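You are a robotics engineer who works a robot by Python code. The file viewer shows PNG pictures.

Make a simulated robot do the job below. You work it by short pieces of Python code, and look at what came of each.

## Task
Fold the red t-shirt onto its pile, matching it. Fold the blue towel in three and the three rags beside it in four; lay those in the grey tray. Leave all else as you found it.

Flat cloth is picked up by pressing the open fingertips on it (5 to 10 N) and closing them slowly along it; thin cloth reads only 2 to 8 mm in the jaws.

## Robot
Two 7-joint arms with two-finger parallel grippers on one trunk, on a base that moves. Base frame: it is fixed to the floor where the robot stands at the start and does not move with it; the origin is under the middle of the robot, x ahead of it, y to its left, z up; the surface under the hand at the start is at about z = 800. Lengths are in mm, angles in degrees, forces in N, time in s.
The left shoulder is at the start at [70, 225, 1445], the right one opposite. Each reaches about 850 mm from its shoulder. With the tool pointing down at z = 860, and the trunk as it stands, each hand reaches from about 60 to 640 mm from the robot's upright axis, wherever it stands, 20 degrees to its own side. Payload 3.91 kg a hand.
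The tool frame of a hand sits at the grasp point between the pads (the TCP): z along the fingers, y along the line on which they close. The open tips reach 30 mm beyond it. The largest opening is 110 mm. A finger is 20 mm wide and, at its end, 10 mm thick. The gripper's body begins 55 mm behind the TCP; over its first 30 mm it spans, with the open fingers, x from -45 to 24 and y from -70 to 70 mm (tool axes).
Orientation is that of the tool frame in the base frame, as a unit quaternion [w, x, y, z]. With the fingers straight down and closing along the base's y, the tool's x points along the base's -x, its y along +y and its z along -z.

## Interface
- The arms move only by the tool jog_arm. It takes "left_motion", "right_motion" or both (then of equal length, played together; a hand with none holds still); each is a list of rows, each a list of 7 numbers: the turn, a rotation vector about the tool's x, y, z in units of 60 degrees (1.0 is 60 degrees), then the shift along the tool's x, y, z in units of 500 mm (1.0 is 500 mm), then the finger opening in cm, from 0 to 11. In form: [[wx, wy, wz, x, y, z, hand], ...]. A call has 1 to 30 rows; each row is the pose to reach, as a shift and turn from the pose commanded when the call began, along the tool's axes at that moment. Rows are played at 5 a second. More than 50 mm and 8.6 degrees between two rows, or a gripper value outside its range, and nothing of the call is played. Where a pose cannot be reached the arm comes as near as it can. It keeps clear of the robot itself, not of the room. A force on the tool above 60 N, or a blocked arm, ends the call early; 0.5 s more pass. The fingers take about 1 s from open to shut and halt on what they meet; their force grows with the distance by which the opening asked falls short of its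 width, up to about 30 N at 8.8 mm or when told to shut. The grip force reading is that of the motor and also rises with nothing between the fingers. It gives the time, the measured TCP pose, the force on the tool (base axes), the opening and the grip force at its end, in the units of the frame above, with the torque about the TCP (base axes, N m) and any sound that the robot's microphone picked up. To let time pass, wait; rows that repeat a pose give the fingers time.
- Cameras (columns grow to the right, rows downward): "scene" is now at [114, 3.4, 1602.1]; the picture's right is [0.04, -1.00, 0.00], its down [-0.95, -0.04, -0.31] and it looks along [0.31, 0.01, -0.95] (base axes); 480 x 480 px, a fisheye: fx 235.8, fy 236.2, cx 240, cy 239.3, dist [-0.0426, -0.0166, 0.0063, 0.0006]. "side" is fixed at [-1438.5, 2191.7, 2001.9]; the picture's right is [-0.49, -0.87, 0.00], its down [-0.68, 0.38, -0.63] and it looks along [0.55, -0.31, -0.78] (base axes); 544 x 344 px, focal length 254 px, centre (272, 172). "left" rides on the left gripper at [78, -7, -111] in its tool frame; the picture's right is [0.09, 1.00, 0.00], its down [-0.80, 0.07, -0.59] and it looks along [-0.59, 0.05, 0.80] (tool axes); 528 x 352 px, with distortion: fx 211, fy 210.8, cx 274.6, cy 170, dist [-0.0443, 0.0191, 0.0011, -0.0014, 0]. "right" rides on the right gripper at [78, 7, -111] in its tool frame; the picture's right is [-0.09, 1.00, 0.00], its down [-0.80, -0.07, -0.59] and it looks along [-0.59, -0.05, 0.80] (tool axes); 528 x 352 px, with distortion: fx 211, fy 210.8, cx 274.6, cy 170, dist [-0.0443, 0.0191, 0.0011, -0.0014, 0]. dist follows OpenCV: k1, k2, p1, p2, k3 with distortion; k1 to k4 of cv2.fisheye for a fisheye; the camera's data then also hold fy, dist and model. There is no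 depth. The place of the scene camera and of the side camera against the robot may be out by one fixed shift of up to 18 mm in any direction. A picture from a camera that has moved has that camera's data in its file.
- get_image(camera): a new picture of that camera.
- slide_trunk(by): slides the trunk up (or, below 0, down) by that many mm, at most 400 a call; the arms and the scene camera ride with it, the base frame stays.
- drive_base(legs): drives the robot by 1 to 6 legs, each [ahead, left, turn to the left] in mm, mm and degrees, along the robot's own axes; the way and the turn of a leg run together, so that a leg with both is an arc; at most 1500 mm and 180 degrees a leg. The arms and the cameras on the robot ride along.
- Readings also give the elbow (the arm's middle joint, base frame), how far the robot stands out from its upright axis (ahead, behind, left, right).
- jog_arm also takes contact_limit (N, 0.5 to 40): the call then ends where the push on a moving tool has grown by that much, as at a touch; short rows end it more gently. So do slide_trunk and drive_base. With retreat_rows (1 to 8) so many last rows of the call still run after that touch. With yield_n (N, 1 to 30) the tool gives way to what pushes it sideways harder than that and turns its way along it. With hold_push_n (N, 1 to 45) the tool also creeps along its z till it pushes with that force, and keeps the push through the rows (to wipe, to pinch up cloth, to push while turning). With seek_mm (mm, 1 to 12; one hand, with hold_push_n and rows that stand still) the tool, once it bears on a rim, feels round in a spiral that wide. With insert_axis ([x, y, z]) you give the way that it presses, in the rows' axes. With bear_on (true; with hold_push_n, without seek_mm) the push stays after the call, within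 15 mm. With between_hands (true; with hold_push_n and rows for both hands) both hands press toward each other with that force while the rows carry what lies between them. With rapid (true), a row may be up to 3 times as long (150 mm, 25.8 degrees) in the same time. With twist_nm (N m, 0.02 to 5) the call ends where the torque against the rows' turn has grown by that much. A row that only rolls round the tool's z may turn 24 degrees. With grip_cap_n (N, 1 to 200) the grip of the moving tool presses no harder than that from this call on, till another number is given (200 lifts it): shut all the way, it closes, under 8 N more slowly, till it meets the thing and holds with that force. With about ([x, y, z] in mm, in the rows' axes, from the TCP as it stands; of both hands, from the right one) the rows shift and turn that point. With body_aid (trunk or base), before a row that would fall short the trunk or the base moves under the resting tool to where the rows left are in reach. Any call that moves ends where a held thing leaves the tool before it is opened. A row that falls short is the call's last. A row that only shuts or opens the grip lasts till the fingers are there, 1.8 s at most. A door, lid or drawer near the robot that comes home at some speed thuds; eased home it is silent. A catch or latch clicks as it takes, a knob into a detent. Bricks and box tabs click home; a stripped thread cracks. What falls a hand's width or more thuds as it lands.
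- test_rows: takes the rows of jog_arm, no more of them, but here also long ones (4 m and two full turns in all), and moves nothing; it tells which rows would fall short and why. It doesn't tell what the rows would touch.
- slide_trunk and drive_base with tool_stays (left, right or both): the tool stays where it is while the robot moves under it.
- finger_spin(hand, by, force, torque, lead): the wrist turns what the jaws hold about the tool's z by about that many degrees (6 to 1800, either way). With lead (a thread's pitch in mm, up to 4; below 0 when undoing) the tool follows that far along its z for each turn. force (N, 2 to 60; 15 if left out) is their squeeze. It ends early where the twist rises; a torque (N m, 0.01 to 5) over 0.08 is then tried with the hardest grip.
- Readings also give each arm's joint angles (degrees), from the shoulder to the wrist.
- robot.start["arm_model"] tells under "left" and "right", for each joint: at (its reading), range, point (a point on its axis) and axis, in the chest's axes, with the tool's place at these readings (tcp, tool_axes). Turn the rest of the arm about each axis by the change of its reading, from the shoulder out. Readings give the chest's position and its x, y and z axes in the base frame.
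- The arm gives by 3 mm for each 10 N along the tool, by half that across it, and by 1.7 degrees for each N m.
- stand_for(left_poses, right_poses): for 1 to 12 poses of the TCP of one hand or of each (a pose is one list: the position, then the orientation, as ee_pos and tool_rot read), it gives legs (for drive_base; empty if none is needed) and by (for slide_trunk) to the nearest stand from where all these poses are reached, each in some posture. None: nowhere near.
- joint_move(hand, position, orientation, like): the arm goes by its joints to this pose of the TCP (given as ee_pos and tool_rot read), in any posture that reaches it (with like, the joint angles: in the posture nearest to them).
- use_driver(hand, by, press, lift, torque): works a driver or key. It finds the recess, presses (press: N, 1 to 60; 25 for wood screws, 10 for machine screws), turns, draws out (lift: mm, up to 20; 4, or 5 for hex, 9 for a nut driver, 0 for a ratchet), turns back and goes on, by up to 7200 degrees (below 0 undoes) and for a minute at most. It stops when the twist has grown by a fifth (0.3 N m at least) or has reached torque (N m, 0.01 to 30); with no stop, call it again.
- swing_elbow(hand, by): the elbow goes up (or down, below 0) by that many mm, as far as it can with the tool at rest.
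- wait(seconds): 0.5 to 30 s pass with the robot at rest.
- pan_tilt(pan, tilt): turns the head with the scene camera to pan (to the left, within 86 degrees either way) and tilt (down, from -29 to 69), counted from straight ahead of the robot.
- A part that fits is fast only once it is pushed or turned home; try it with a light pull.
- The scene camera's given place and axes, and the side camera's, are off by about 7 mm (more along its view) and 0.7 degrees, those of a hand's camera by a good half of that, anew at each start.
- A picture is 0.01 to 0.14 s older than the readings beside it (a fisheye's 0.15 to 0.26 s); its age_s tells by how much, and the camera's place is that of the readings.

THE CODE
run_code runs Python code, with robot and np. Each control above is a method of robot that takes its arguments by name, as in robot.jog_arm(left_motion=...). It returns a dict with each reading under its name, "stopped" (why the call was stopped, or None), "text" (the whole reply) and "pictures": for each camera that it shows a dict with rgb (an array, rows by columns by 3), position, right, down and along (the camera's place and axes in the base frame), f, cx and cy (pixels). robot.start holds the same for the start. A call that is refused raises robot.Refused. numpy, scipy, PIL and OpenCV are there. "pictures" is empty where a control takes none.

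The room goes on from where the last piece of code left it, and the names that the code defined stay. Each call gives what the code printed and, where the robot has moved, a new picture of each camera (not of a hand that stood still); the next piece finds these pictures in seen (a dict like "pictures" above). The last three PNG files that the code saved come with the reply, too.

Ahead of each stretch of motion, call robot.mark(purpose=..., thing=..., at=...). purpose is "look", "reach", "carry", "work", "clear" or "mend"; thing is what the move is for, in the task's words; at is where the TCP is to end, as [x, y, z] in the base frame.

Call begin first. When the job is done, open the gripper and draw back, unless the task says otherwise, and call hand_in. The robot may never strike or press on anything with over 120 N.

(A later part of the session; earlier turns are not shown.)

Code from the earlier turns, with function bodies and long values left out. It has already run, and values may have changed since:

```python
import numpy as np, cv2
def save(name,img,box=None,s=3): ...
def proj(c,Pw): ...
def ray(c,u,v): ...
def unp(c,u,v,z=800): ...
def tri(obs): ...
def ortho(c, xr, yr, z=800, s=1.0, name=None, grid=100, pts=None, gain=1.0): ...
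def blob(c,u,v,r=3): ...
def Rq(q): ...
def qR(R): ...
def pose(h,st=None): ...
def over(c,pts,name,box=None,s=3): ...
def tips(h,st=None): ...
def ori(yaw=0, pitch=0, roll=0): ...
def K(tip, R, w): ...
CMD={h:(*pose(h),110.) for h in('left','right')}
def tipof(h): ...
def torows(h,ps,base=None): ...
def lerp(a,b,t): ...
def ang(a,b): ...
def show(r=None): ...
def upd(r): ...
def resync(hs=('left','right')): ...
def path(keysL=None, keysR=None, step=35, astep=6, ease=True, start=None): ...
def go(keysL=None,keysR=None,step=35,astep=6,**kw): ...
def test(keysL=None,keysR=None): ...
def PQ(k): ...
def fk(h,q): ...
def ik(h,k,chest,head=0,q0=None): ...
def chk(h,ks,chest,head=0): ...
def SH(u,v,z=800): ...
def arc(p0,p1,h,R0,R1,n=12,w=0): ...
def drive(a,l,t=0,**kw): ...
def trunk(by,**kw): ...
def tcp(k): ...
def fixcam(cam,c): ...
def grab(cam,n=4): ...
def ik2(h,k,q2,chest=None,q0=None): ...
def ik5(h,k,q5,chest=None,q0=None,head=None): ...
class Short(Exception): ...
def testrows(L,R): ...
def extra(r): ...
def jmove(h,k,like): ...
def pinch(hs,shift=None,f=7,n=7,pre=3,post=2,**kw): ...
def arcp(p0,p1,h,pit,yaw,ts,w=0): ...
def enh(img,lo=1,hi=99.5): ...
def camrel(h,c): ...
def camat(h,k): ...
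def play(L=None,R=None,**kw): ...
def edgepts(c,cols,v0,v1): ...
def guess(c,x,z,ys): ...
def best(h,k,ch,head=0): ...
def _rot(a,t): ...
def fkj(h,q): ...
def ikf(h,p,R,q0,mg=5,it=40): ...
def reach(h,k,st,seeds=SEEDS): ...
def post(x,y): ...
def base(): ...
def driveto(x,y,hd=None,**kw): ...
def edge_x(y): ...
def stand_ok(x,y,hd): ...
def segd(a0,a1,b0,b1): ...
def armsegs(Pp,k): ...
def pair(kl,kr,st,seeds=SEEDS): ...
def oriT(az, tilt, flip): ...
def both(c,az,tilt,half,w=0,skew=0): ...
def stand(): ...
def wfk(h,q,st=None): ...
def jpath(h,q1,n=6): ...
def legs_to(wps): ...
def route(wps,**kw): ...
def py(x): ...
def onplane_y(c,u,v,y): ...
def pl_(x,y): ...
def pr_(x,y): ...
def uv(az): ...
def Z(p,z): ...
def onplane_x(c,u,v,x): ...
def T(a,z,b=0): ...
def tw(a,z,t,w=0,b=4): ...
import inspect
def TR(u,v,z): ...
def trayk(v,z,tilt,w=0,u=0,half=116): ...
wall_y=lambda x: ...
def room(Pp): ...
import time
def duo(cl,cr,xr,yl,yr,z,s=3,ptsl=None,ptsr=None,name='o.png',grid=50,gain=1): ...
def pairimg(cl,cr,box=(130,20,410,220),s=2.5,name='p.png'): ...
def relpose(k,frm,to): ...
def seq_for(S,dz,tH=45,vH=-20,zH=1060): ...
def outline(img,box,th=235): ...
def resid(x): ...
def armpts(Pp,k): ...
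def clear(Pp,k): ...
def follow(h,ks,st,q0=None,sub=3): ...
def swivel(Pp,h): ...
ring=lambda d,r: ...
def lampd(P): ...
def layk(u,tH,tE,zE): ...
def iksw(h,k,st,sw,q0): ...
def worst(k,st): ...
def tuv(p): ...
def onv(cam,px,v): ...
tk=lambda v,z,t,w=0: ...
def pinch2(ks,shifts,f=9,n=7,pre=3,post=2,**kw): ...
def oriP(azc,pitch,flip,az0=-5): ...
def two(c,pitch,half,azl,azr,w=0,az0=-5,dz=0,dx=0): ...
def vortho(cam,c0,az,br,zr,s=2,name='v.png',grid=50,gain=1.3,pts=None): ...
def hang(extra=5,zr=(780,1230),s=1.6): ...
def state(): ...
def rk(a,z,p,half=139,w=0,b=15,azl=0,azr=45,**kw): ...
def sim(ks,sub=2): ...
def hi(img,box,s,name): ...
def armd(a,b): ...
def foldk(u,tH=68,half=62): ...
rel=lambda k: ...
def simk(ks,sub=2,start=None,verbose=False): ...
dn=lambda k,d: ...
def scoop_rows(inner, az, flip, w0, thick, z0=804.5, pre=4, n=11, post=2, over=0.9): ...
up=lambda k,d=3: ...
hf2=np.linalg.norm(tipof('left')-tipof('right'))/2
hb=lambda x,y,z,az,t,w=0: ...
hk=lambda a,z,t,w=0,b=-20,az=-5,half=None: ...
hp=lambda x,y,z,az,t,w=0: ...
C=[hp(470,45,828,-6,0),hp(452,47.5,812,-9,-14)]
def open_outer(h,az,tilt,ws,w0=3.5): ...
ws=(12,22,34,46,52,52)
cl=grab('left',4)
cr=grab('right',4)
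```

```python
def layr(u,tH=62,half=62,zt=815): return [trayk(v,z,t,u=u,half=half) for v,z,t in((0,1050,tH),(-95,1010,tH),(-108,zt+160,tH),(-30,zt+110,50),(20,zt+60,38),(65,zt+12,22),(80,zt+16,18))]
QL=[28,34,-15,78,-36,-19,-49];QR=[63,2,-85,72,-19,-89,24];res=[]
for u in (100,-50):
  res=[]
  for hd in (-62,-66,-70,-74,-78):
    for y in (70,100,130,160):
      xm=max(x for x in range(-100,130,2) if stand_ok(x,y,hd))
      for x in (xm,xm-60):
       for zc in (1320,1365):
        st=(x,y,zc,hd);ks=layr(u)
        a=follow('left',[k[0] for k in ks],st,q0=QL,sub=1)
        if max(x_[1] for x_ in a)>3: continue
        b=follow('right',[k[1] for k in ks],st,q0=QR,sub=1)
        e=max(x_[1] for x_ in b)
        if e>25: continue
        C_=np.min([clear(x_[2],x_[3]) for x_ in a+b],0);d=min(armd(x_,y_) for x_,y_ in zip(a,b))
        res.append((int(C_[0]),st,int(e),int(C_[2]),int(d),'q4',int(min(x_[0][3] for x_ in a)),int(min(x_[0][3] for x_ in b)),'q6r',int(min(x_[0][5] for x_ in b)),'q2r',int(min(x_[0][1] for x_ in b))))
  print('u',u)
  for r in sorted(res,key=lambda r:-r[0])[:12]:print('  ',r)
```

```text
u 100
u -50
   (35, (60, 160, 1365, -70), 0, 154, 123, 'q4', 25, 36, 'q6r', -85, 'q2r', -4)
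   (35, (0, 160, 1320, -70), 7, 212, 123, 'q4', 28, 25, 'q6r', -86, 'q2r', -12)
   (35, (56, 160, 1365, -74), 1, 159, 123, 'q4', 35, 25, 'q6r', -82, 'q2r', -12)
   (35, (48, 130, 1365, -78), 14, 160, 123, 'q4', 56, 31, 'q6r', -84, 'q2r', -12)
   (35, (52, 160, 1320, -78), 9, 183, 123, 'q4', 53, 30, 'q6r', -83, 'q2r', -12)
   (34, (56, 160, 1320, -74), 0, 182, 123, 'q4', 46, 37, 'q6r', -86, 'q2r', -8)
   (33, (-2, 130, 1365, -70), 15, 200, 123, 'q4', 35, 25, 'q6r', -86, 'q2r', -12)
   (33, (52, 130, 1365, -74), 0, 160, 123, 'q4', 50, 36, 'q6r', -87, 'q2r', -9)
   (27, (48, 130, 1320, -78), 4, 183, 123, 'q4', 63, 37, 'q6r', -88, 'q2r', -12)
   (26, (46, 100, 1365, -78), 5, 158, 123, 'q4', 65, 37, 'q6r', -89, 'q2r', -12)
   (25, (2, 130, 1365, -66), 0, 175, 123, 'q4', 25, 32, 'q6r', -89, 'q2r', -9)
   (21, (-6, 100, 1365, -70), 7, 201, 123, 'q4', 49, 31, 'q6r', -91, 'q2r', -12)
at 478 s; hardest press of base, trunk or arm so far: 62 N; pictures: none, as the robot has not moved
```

```python
src=inspect.getsource(ikf).replace('lo[1]=-12','lo[1]=-19').replace('lo[3]=25','lo[3]=22');exec(src)
t0=time.time()
for u in (105,):
  res=[]
  for hd in (-50,-56,-62,-68):
    for y in (-20,20,60,100):
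      xm=max(x for x in range(-100,130,2) if stand_ok(x,y,hd))
      for zc in (1320,1380):
        st=(xm,y,zc,hd);ks=layr(u)
        a=follow('left',[k[0] for k in ks],st,q0=QL,sub=1)
        if max(x_[1] for x_ in a)>3: continue
        for q0 in (QR,[85,10,-120,90,-20,-70,60]):
            b=follow('right',[k[1] for k in ks],st,q0=q0,sub=1)
            e=max(x_[1] for x_ in b)
            if e>25: continue
            C_=np.min([clear(x_[2],x_[3]) for x_ in a+b],0);d=min(armd(x_,y_) for x_,y_ in zip(a,b))
            res.append((int(C_[0]),st,int(e),int(C_[2]),int(d),'q4',int(min(x_[0][3] for x_ in a)),int(min(x_[0][3] for x_ in b)),'q6r',int(min(x_[0][5] for x_ in b)),'q2r',int(min(x_[0][1] for x_ in b)),b[0][0].round().tolist()))
  print('u',u)
  for r in sorted(res,key=lambda r:-r[0])[:14]:print('  ',r)
print(time.time()-t0)
```

```text
u 105
   (34, (60, 60, 1320, -62), 16, 165, 123, 'q4', 37, 22, 'q6r', -94, 'q2r', -19, [66.0, -12.0, -74.0, 51.0, -50.0, -95.0, 51.0])
   (21, (64, 20, 1380, -56), 0, 129, 123, 'q4', 27, 22, 'q6r', -100, 'q2r', -17, [57.0, -5.0, -75.0, 59.0, -48.0, -101.0, 56.0])
   (10, (60, 60, 1320, -62), 3, 165, 123, 'q4', 37, 25, 'q6r', -96, 'q2r', -19, [63.0, -8.0, -78.0, 59.0, -18.0, -96.0, 23.0])
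   (7, (68, 60, 1320, -56), 0, 152, 123, 'q4', 22, 30, 'q6r', -102, 'q2r', -11, [60.0, -3.0, -65.0, 61.0, -57.0, -103.0, 55.0])
   (7, (58, 20, 1320, -62), 0, 165, 123, 'q4', 53, 29, 'q6r', -101, 'q2r', -19, [62.0, -14.0, -71.0, 55.0, -53.0, -102.0, 53.0])
   (3, (64, 20, 1380, -56), 0, 129, 123, 'q4', 27, 30, 'q6r', -100, 'q2r', -14, [57.0, -1.0, -83.0, 66.0, -15.0, -101.0, 28.0])
   (1, (62, -20, 1380, -56), 0, 132, 123, 'q4', 47, 28, 'q6r', -106, 'q2r', -16, [54.0, -8.0, -73.0, 61.0, -49.0, -107.0, 56.0])
   (-12, (54, -20, 1320, -62), 1, 165, 123, 'q4', 65, 36, 'q6r', -108, 'q2r', -19, [58.0, -17.0, -70.0, 58.0, -52.0, -108.0, 53.0])
   (-14, (62, -20, 1380, -56), 0, 132, 123, 'q4', 47, 38, 'q6r', -105, 'q2r', -13, [56.0, -3.0, -84.0, 68.0, -15.0, -105.0, 30.0])
   (-14, (64, 20, 1320, -56), 0, 167, 123, 'q4', 44, 37, 'q6r', -109, 'q2r', -11, [56.0, -6.0, -63.0, 65.0, -55.0, -109.0, 53.0])
   (-17, (68, 60, 1320, -56), 0, 152, 123, 'q4', 22, 43, 'q6r', -101, 'q2r', -9, [60.0, 3.0, -75.0, 70.0, -19.0, -101.0, 24.0])
   (-17, (58, 20, 1320, -62), 0, 165, 123, 'q4', 53, 34, 'q6r', -101, 'q2r', -19, [61.0, -9.0, -79.0, 63.0, -18.0, -102.0, 24.0])
   (-33, (70, -20, 1380, -50), 0, 133, 123, 'q4', 37, 50, 'q6r', -110, 'q2r', -4, [52.0, 5.0, -77.0, 76.0, -24.0, -110.0, 38.0])
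   (-38, (70, -20, 1380, -50), 0, 133, 123, 'q4', 37, 51, 'q6r', -109, 'q2r', -4, [53.0, 6.0, -81.0, 77.0, -15.0, -110.0, 31.0])
1.7090349197387695
at 478 s; hardest press of base, trunk or arm so far: 62 N; pictures: none, as the robot has not moved
```

```python
for u in (0,20):
  res=[]
  for hd in (-64,-67,-70,-73):
    for y in (90,110,130,150):
      xm=max(x for x in range(-100,130,2) if stand_ok(x,y,hd))
      for zc in (1335,1365,1395):
        st=(xm,y,zc,hd);ks=layr(u)
        a=follow('left',[k[0] for k in ks],st,q0=QL,sub=1)
        if max(x_[1] for x_ in a)>2: continue
        b=follow('right',[k[1] for k in ks],st,q0=QR,sub=1)
        e=max(x_[1] for x_ in b)
        if e>2: continue
        C_=np.min([clear(x_[2],x_[3]) for x_ in a+b],0)
        res.append((int(C_[0]),st,int(C_[2]),'q4',int(min(x_[0][3] for x_ in a)),int(min(x_[0][3] for x_ in b)),'q6r',int(min(x_[0][5] for x_ in b)),'q2r',int(min(x_[0][1] for x_ in b))))
  print('u',u)
  for r in sorted(res,key=lambda r:-r[0])[:10]:print('  ',r)
# grip on the second fold
for t in (-2,-5):
    G3=both((563,40,806),-7,t,62,36);up_=[(k[0]+[0,0,35],k[1],k[2]) for k in G3]
    simk([[ (CMD[h][0]+[0,0,25],CMD[h][1],40) for h in('left','right')],up_,G3])
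```

```text
u 0
   (63, (58, 150, 1335, -70), 169, 'q4', 30, 22, 'q6r', -86, 'q2r', -14)
   (62, (58, 130, 1365, -70), 153, 'q4', 34, 22, 'q6r', -86, 'q2r', -16)
   (59, (54, 130, 1335, -73), 169, 'q4', 47, 22, 'q6r', -87, 'q2r', -17)
   (54, (58, 110, 1395, -67), 141, 'q4', 27, 26, 'q6r', -89, 'q2r', -12)
   (51, (54, 90, 1395, -70), 139, 'q4', 45, 23, 'q6r', -89, 'q2r', -17)
   (50, (60, 130, 1365, -67), 154, 'q4', 24, 32, 'q6r', -88, 'q2r', -9)
   (49, (62, 150, 1335, -67), 146, 'q4', 22, 34, 'q6r', -88, 'q2r', -7)
   (47, (56, 110, 1365, -70), 153, 'q4', 44, 30, 'q6r', -89, 'q2r', -13)
   (45, (58, 130, 1335, -70), 168, 'q4', 42, 33, 'q6r', -89, 'q2r', -11)
   (45, (50, 90, 1365, -73), 153, 'q4', 56, 26, 'q6r', -90, 'q2r', -18)
u 20
   (71, (60, 130, 1365, -67), 110, 'q4', 22, 22, 'q6r', -87, 'q2r', -15)
   (67, (58, 130, 1335, -70), 166, 'q4', 37, 22, 'q6r', -87, 'q2r', -17)
   (52, (58, 90, 1395, -67), 137, 'q4', 36, 22, 'q6r', -90, 'q2r', -16)
   (52, (58, 110, 1365, -67), 152, 'q4', 33, 27, 'q6r', -90, 'q2r', -13)
   (51, (60, 130, 1335, -67), 166, 'q4', 30, 31, 'q6r', -90, 'q2r', -11)
   (49, (54, 90, 1365, -70), 151, 'q4', 49, 24, 'q6r', -90, 'q2r', -18)
   (48, (56, 110, 1335, -70), 166, 'q4', 47, 29, 'q6r', -90, 'q2r', -16)
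   (40, (60, 90, 1395, -64), 138, 'q4', 27, 31, 'q6r', -92, 'q2r', -9)
   (39, (62, 110, 1365, -64), 150, 'q4', 24, 37, 'q6r', -92, 'q2r', -7)
   (37, (64, 130, 1335, -64), 145, 'q4', 22, 40, 'q6r', -92, 'q2r', -5)
every row is in reach
left err 0.4 clear [551. 684.  92.] q4 22 end [  60.   -9. -134.   22.  -47.   20.   48.] [ 377.  207. 1281.]
right err 0.4 clear [214. 368. 156.] q4 22 end [ 41.  -5. -41.  22. -41. -53. -19.] [ 306. -138. 1227.]
arms 116
every row is in reach
left err 5.6 clear [551. 684.  93.] q4 22 end [  61.  -10. -142.   22.  -44.   28.   54.] [ 377.  202. 1283.]
right err 0.5 clear [214. 368. 167.] q4 22 end [ 39.  -8. -27.  22. -28. -62. -38.] [ 298. -128. 1221.]
arms 116
at 478 s; hardest press of base, trunk or arm so far: 62 N; pictures: scene, side
```

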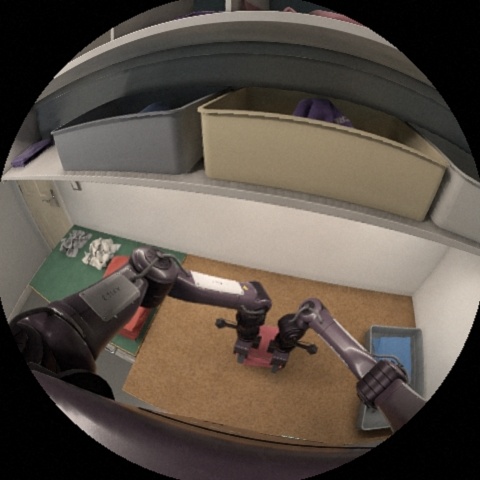

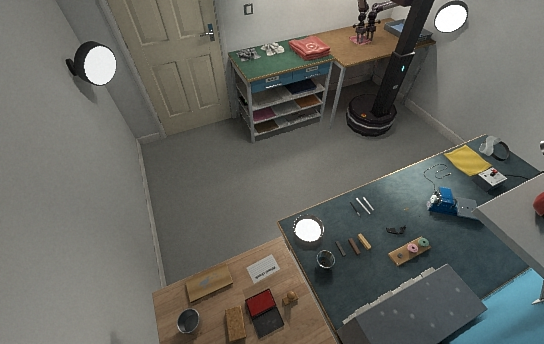

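```python
P3=both((564,33,842),-4.5,-4,59.5,38)
robot.mark(purpose='reach',thing='pink rag',at=[573,92,836])
mid=both((450,48,850),-8,-11,59,46)
go([mid[0],P3[0]],[mid[1],P3[1]],step=26);show()
r=robot.swing_elbow(hand='left',by=-120);upd(r);resync();print(r['text'][:100]);show()
```

```text
left tip [567.8  92.5 841.4] z [-0.07  0.01 -1.  ] w 38.9 gf 0.1 F [-0.5, -0.4, -0.8] el [394.0, 231.0, 1303.0] q [64, -3, -119, 32, -56, 9, 45]
right tip [559.4 -26.2 841.2] z [-0.07  0.   -1.  ] w 39.4 gf 0.0 F [0.7, 1.7, 0.4] el [332.0, -143.0, 1258.0] q [50, -4, -58, 21, -60, -40, 2]
t 480.2 base [45.3, 71.5, -4.9] chest [50.6, 70.0, 1441.0]
t: 483.0
left_ee_pos: [569.0, 92.0, 871.3]
left_tool_rot: [-0.027, 0.734, 0.678, -0.022]
left_ft_for
left tip [566.9  92.3 841.4] z [-0.07  0.01 -1.  ] w 38.9 gf 0.1 F [1.3, 0.3, 1.2] el [301.0, 255.0, 1193.0] q [31, -2, -23, 43, -39, -72, -31]
right tip [559.3 -26.3 841.4] z [-0.07  0.   -1.  ] w 39.4 gf 0.1 F [1.0, 0.8, -0.2] el [332.0, -143.0, 1258.0] q [50, -4, -58, 21, -60, -40, 2]
t 483.0 base [45.3, 71.5, -4.9] chest [50.0, 70.0, 1440.4]
at 483 s; hardest press of base, trunk or arm so far: 62 N; pictures: scene, right, left, side
```

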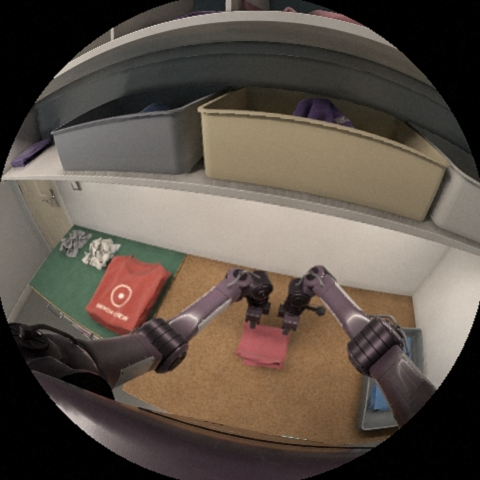

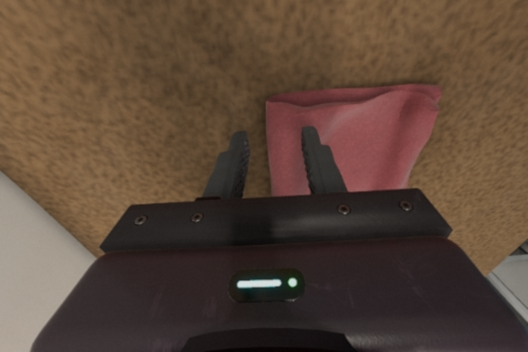

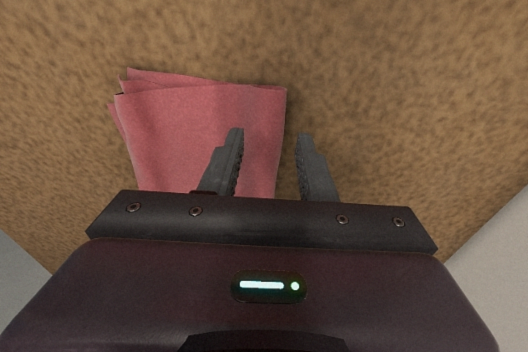

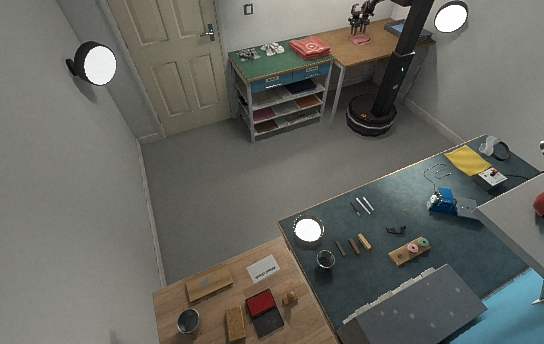

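```python
trunk(-76,tool_stays='both');show()
cl=grab('left',6);cr=grab('right',6)
duo(cl,cr,(400,620),(20,160),(-80,60),808,s=4,ptsl=tips('left'),ptsr=tips('right'),gain=1.3,grid=25)
```

```text
left tip [566.6  93.1 842.2] z [-0.07  0.01 -1.  ] w 38.9 gf 0.0 F [0.3, 0.1, -0.8] el [277.0, 243.0, 1106.0] q [26, -6, -10, 60, -50, -90, -27]
right tip [558.4 -26.3 842.7] z [-0.07  0.01 -1.  ] w 39.4 gf 0.1 F [0.1, 0.9, -1.0] el [331.0, -184.0, 1184.0] q [50, 4, -54, 42, -79, -46, 21]
t 484.8 base [45.3, 71.5, -4.9] chest [49.7, 70.0, 1365.6]
at 485 s; hardest press of base, trunk or arm so far: 62 N; pictures: scene, side, o.png
```

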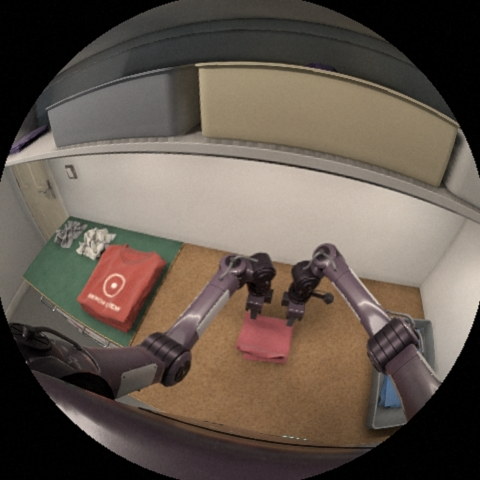

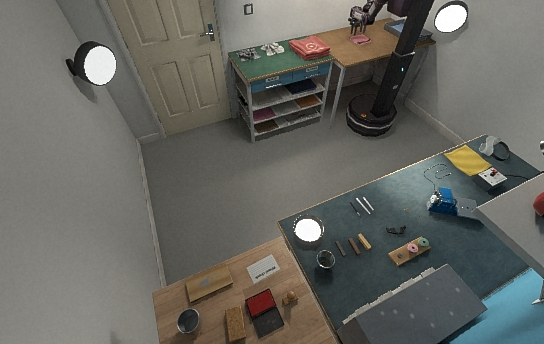

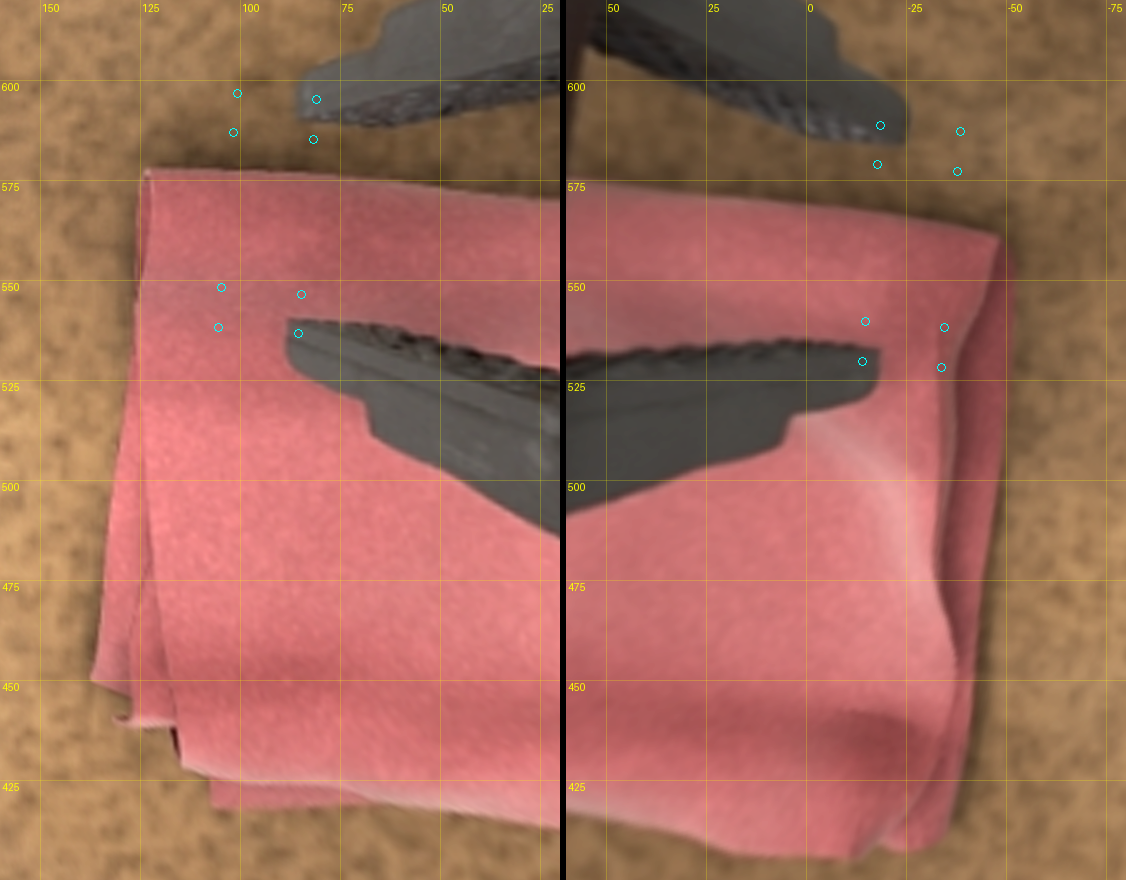

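```python
robot.mark(purpose='reach',thing='pink rag',at=[548,92,834])
L=scoop_rows((544,92),175.5,1,40,3.0,z0=809,n=9,over=0.3);R=scoop_rows((535,-24),175.5,-1,40,3.0,z0=809,n=9,over=0.3)
go([up(L[0],5)],[up(R[0],5)],step=18)
play(L,R,hold_push_n=10,grip_cap_n=25);show()
cl=grab('left',6);cr=grab('right',6);pairimg(cl,cr,box=(150,50,400,200),s=2.8)
```

```text
left tip [546.7  90.9 802.9] z [-0.09  0.   -1.  ] w 14.3 gf 20.0 F [4.5, 0.7, 9.4] el [274.0, 253.0, 1102.0] q [25, -3, -16, 56, -48, -83, -27]
right tip [538.4 -23.6 804. ] z [-0.09  0.01 -1.  ] w 8.1 gf 21.8 F [5.4, 0.6, 10.6] el [320.1, -183.0, 1169.0] q [47, 4, -56, 40, -73, -45, 17]
t 490.2 base [45.3, 71.5, -5.0] chest [48.6, 70.0, 1365.7]
at 490 s; hardest press of base, trunk or arm so far: 62 N; pictures: scene, right, left, side, p.png
```

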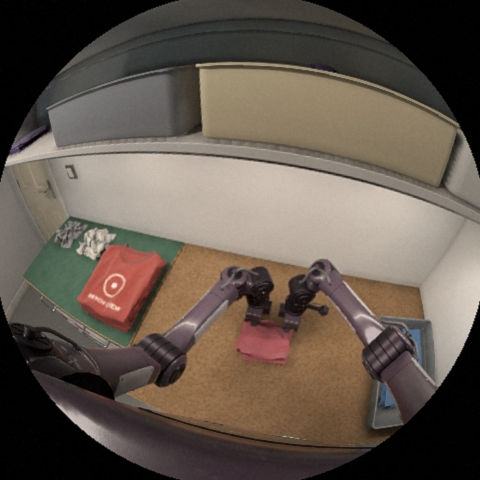

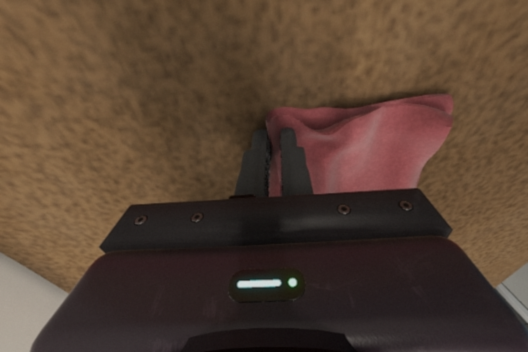

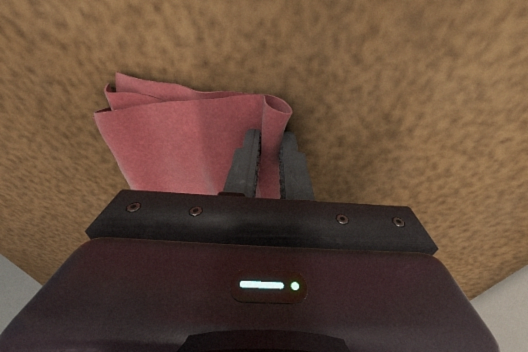

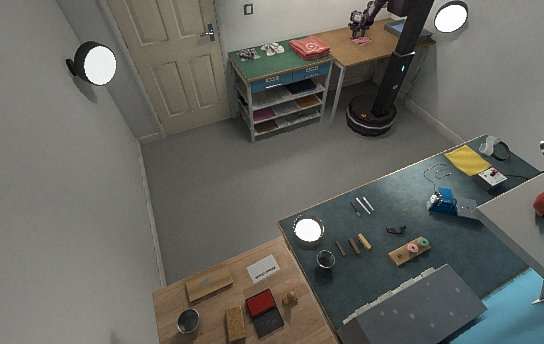

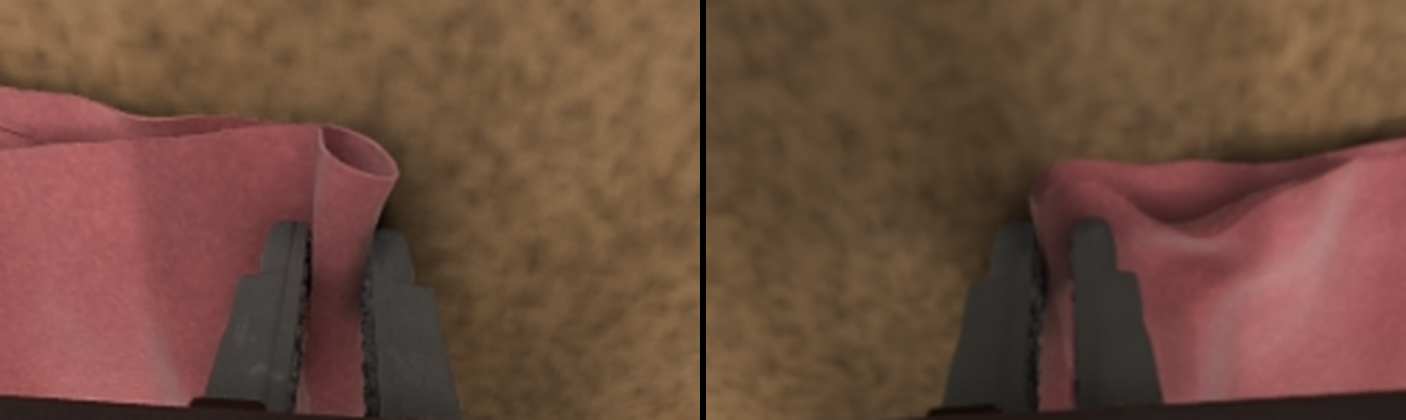

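```python
S2=(58,118,-68.5);UR=5
def lift_to_hover(zH=1045,az0=-4.5,t0=-5.5):
    global hf3
    c0=(tipof('left')+tipof('right'))/2;hf3=np.linalg.norm(tipof('left')-tipof('right'))/2;b0=tuple(base())
    H=[relpose(k,S2,b0) for k in trayk(10,zH,60,u=UR,half=hf3)];cM=(H[0][0]+H[0][1][:,2]*30+H[1][0]+H[1][1][:,2]*30)/2;azE=-95-S2[2]+b0[2];f,_=uv(az0)
    ks=[both(Z(c0-f*8,835),az0,t0+3,hf3),both(Z(c0-f*18,895),az0,12,hf3),both(Z(c0-f*10,960),az0,28,hf3)];c1=Z(c0-f*10,960)
    for t in (.33,.66,1): ks.append(both(Z(c1+(cM-c1)*t,960+(zH-960)*np.sin(t*np.pi/2)),az0+(azE-az0)*t,28+32*np.sin(t*np.pi/2),hf3))
    return ks
robot.mark(purpose='carry',thing='pink rag',at=[430,-430,860])
ks=lift_to_hover();simk(ks);print(hf3)
go([k[0] for k in ks[:2]],[k[1] for k in ks[:2]],step=18,astep=5);show()
cl=grab('left',4);cr=grab('right',4);pairimg(cl,cr,box=(150,50,400,200),s=2.8)
```

```text
every row is in reach
left err 0.2 clear [539. 677. 182.] q4 54 end [ 44.  42. -57.  87. -19. -21. -26.] [ 322.  460. 1207.]
right err 0.4 clear [182. 279. 135.] q4 38 end [ 66.  -5. -83.  58. -60. -84.  65.] [ 371. -139. 1250.]
arms 114
57.401597074543034
left tip [526.6  92.8 890.2] z [ 0.2  -0.01 -0.98] w 11.9 gf 20.5 F [1.3, 0.6, -0.9] el [203.0, 284.0, 1072.0] q [10, 1, -19, 92, -53, -89, -17]
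right tip [517.  -23.  890.2] z [ 0.2  -0.02 -0.98] w 4.6 gf 30.2 F [0.5, 1.4, -1.7] el [293.0, -261.0, 1163.0] q [44, 20, -62, 84, -82, -53, 45]
t 492.1 base [45.3, 71.5, -5.0] chest [48.7, 69.9, 1364.4]
at 492 s; hardest press of base, trunk or arm so far: 62 N; pictures: scene, right, left, side, p.png
```

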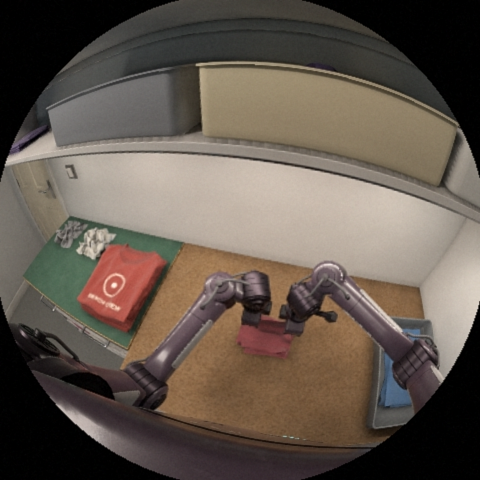

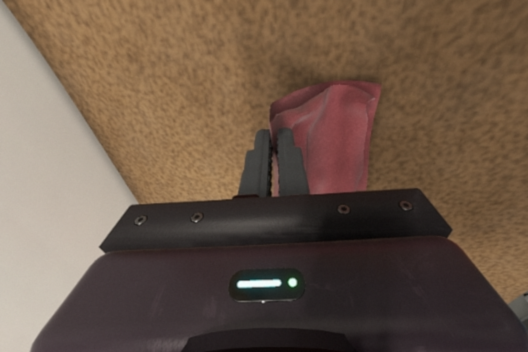

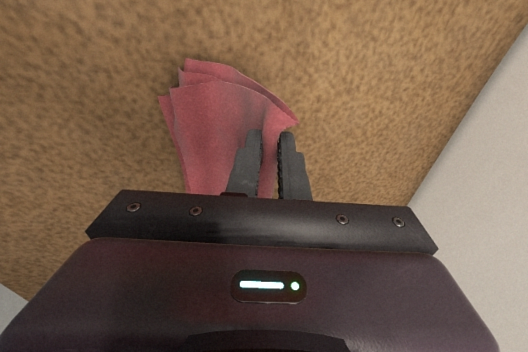

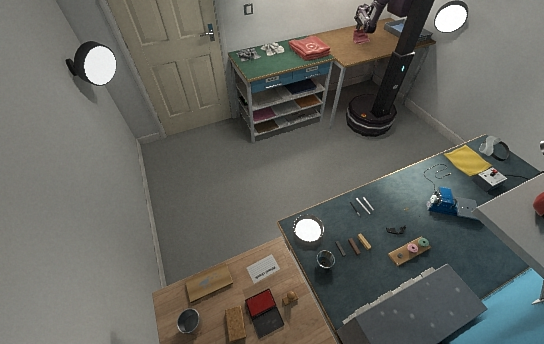

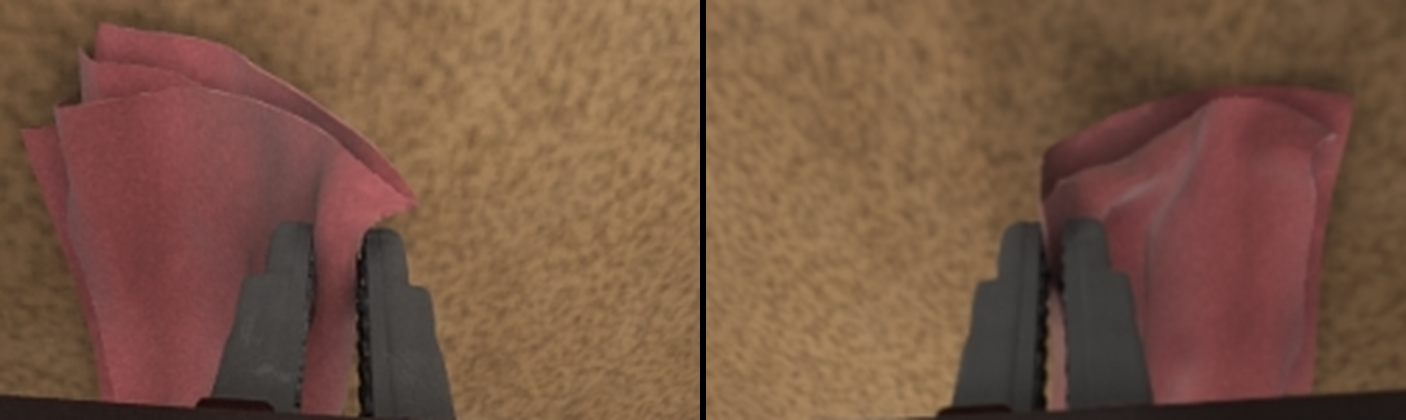

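```python
go([k[0] for k in ks[2:]],[k[1] for k in ks[2:]],step=20,astep=5);show();state()
cl=grab('left',3);cr=grab('right',3);pairimg(cl,cr,box=(100,20,450,200),s=2)
s_=grab('side',6);save('s.png',s_['rgb'],(325,0,385,50),14)
```

```text
left tip [ 755.4  132.6 1042.5] z [ 0.74 -0.45 -0.51] w 11.9 gf 20.8 F [-0.1, -0.3, 0.4] el [314.0, 455.0, 1191.0] q [41, 40, -51, 87, -22, -23, -29]
right tip [ 694.8   36.2 1043. ] z [ 0.74 -0.45 -0.5 ] w 4.6 gf 29.9 F [-1.6, 3.1, 1.3] el [364.0, -153.0, 1235.0] q [64, -2, -80, 63, -50, -88, 52]
t 496.7 base [45.3, 71.5, -4.9] chest [50.1, 71.9, 1364.7]
left clear [648. 779. 183.]
right clear [247. 410. 148.]
at 498 s; hardest press of base, trunk or arm so far: 62 N; pictures: scene, right, left, side, p.png, s.png
```

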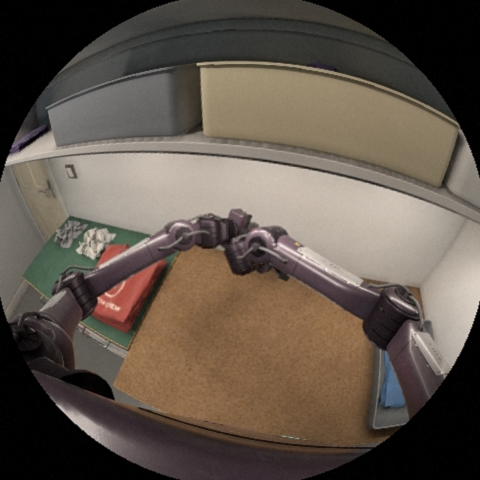

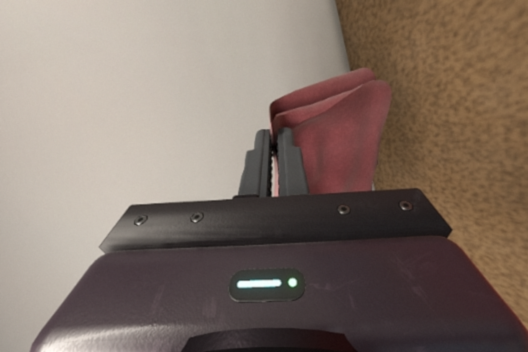

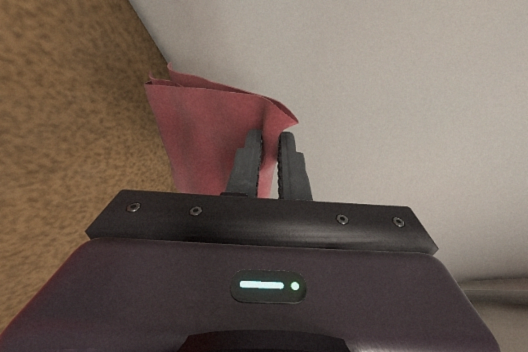

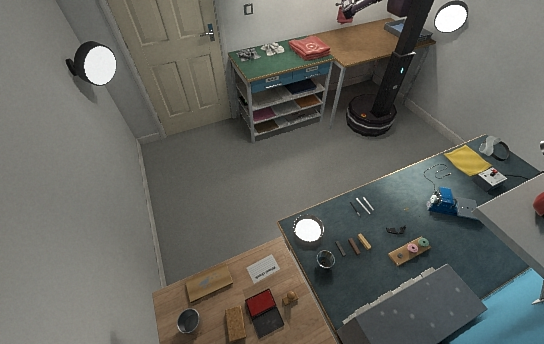

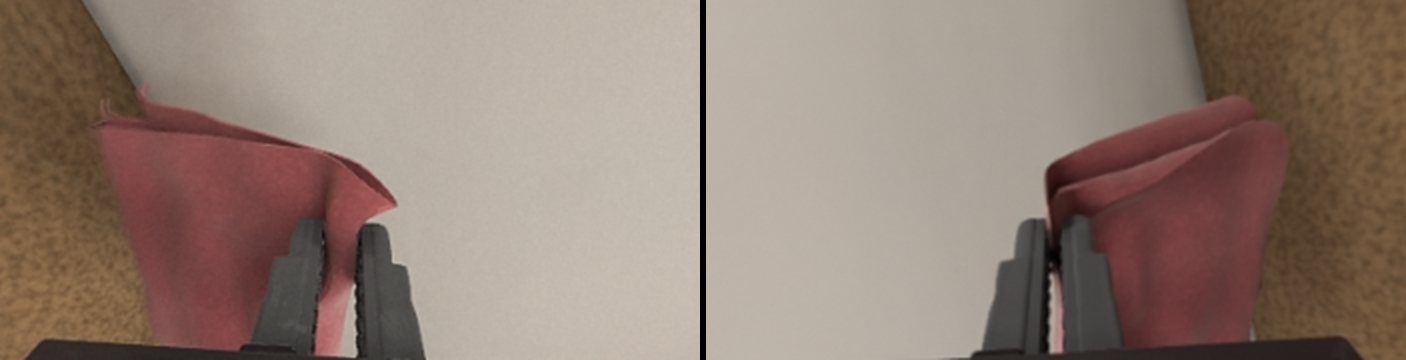

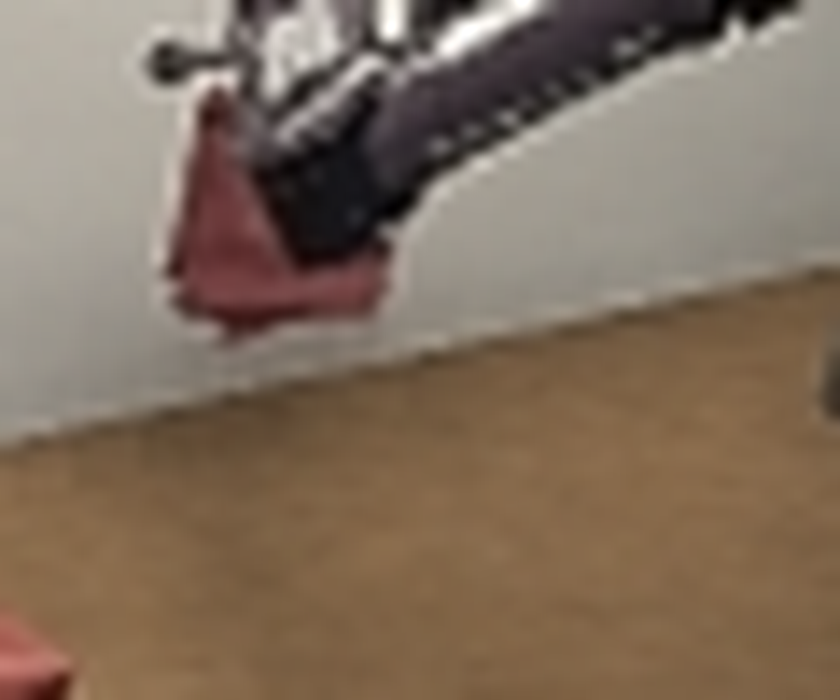

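```python
route([(55,115,-30),S2]);show();state()
cl=grab('left',3);cr=grab('right',3)
print(tuv(tipof('left')),tuv(tipof('right')))
save('l.png',enh(cl['rgb']),(0,0,400,260),2.6);save('r.png',enh(cr['rgb']),(128,0,528,260),2.6)
```

```text
left tip [ 429.7 -492.1 1042.3] z [-0.07 -0.86 -0.51] w 11.9 gf 20.3 F [-1.6, 0.6, -0.2] el [521.0, 46.0, 1191.0] q [40, 40, -51, 87, -22, -23, -29]
right tip [ 317.4 -480.6 1042.6] z [-0.08 -0.86 -0.5 ] w 4.6 gf 29.9 F [0.5, 2.2, 0.7] el [2.0, -268.0, 1234.0] q [63, -3, -80, 63, -50, -88, 52]
t 501.5 base [56.9, 120.9, -68.6] chest [61.6, 111.9, 1364.7]
left clear [250. 181. 113.]
right clear [ 64. 183. 227.]
[  64.6    3.5 1042.3] [ -48.2    5.2 1042.6]
at 503 s; hardest press of base, trunk or arm so far: 62 N; pictures: scene, right, left, side, l.png, r.png
```

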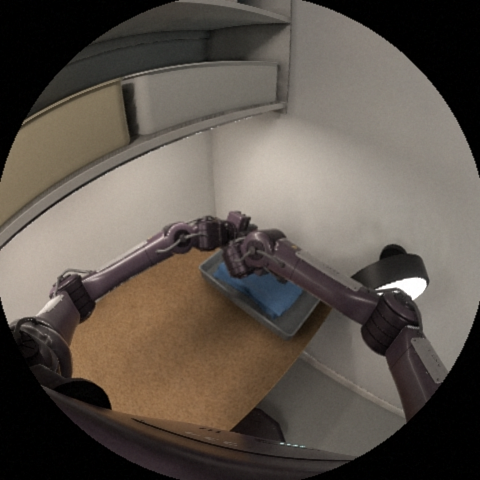

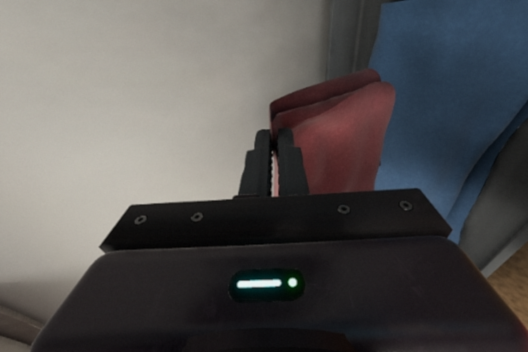

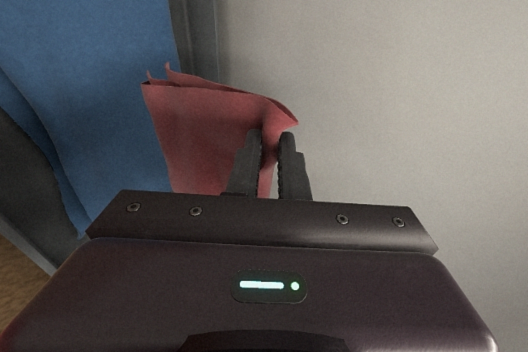

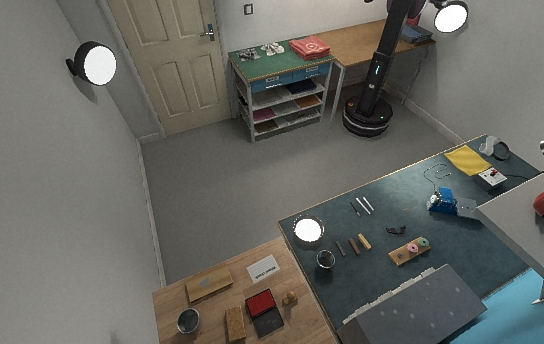

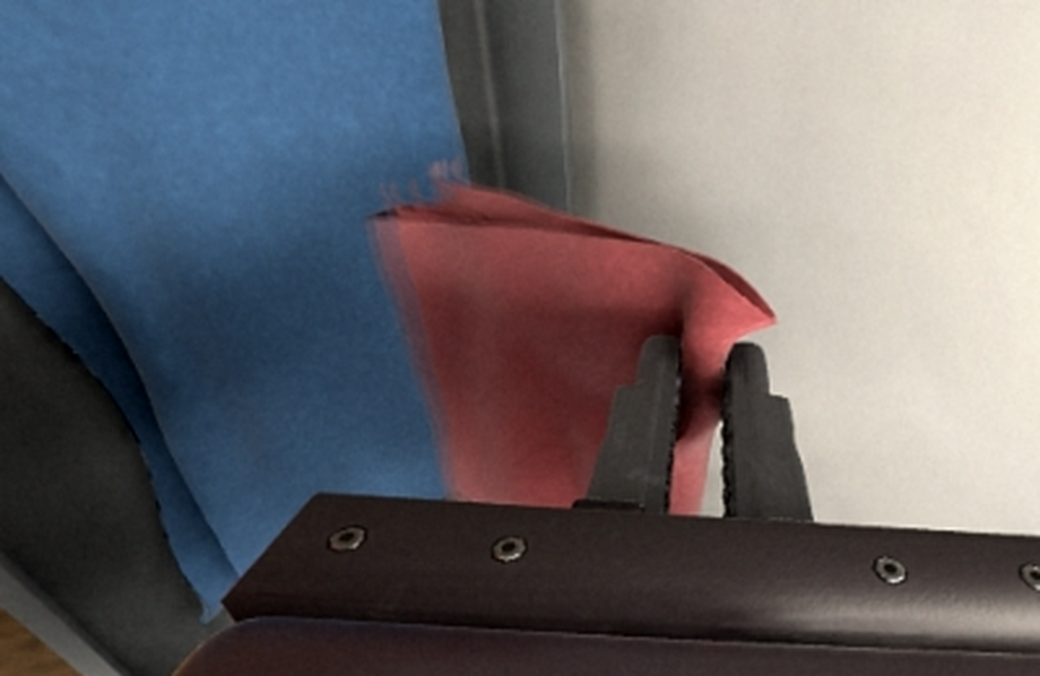

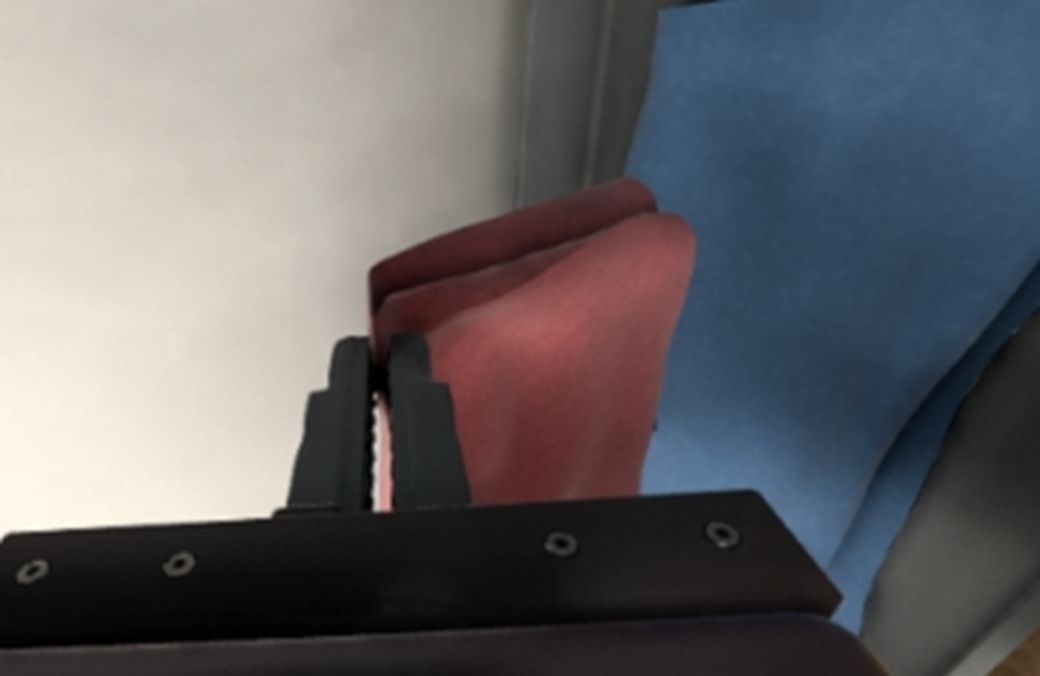

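```python
tr=lambda v,z,t,w=0:trayk(v,z,t,w,u=UR+3,half=hf3)
A=[tr(-50,1030,60),tr(-92,1005,60),tr(-106,985,60),tr(-84,968,58),tr(-52,946,54),tr(-15,910,46)]
Cc=[tr(25,868,36),tr(60,829,24)]
simk(A+Cc)
robot.mark(purpose='carry',thing='pink rag',at=tcp(Cc[-1][0]))
go([k[0] for k in A],[k[1] for k in A],step=14,astep=4);show();state()
cl=grab('left',3);cr=grab('right',3);pairimg(enhc(cl) if False else cl,cr,box=(130,20,420,200),s=2.4)
```

```text
every row is in reach
left err 0.4 clear [228.  70. 114.] q4 44 end [ 47.  21. -59.  48. -43. -26. -31.] [ 460.  -38. 1180.]
right err 0.5 clear [ 65.  70. 229.] q4 22 end [ 54. -17. -75.  22. -40. -51.  36.] [  58. -211. 1206.]
arms 111
left tip [ 428.2 -511.4  910.2] z [-0.06 -0.72 -0.69] w 11.9 gf 20.6 F [-0.7, -0.3, 1.3] el [474.0, -13.0, 1177.0] q [45, 26, -57, 60, -25, -20, -35]
right tip [ 313.1 -501.6  910.5] z [-0.06 -0.71 -0.7 ] w 4.6 gf 29.9 F [0.7, 3.3, 0.8] el [27.0, -245.0, 1223.0] q [61, -9, -89, 39, -37, -62, 46]
t 507.9 base [56.9, 120.9, -68.6] chest [60.7, 111.1, 1365.6]
left clear [255. 145. 131.]
right clear [ 69. 144. 296.]
at 508 s; hardest press of base, trunk or arm so far: 62 N; pictures: scene, right, left, side, p.png
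```

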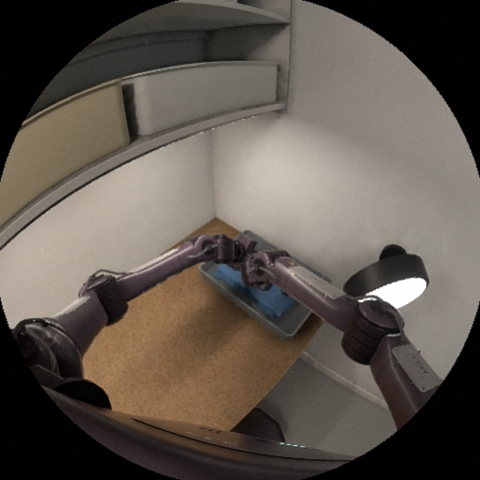

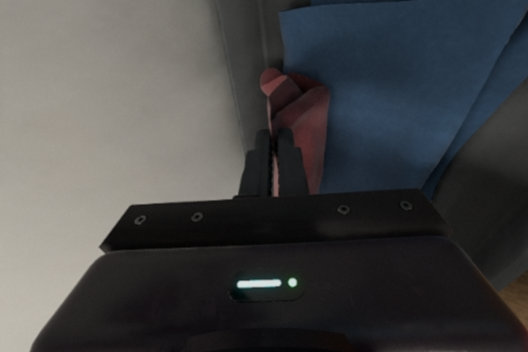

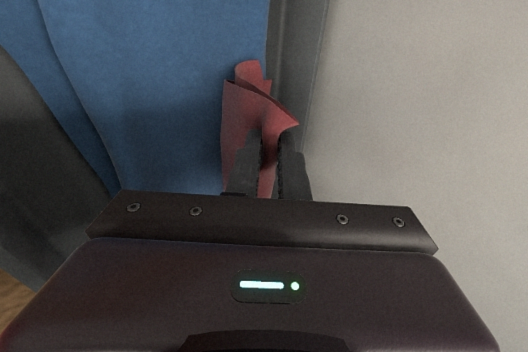

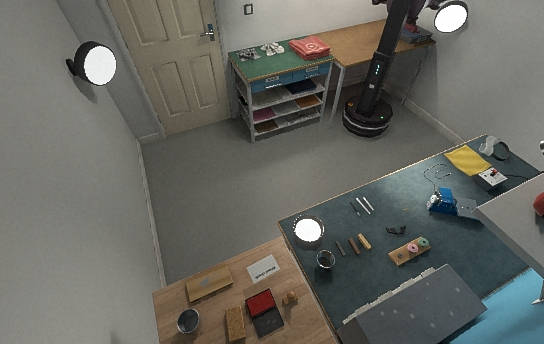

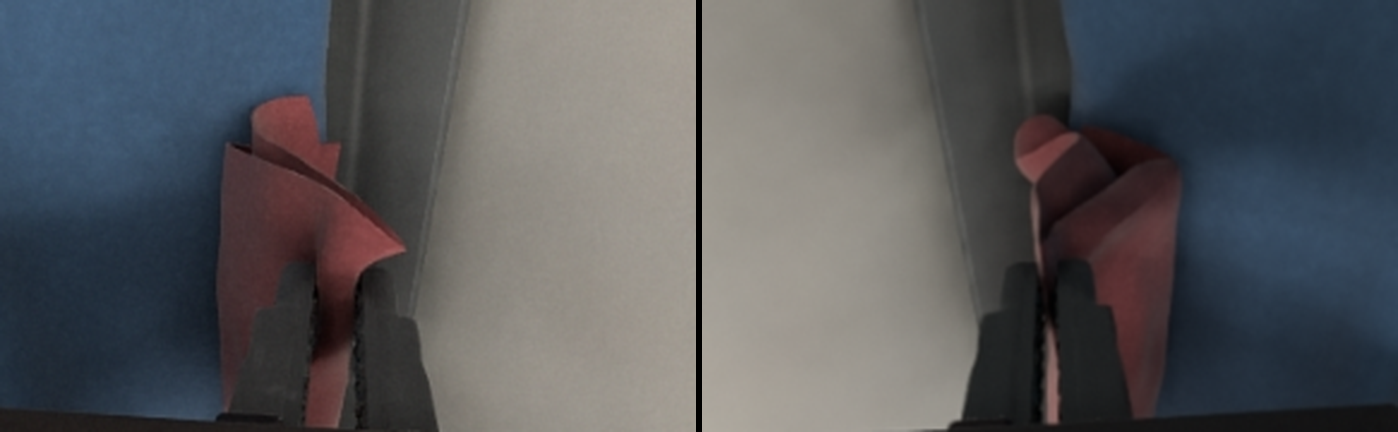

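```python
go([k[0] for k in Cc],[k[1] for k in Cc],step=14,astep=4);show()
cl=grab('left',4);cr=grab('right',4);pairimg(cl,cr,box=(80,20,470,200),s=1.8)
duo(cl,cr,(260,500),(-640,-380),(-640,-380),820,s=2.6,gain=1.5)
```

```text
left tip [ 435.8 -436.5  828.7] z [-0.03 -0.4  -0.92] w 11.9 gf 20.7 F [-1.1, -0.9, 1.4] el [459.0, -34.0, 1180.0] q [47, 22, -58, 49, -44, -26, -31]
right tip [ 321.1 -426.   828.5] z [-0.04 -0.41 -0.91] w 4.3 gf 30.1 F [1.0, 0.2, 1.4] el [52.0, -211.0, 1205.0] q [54, -16, -76, 24, -40, -51, 37]
t 510.3 base [56.9, 120.9, -68.6] chest [60.7, 111.2, 1365.6]
at 510 s; hardest press of base, trunk or arm so far: 62 N; pictures: scene, right, left, side, p.png, o.png
```

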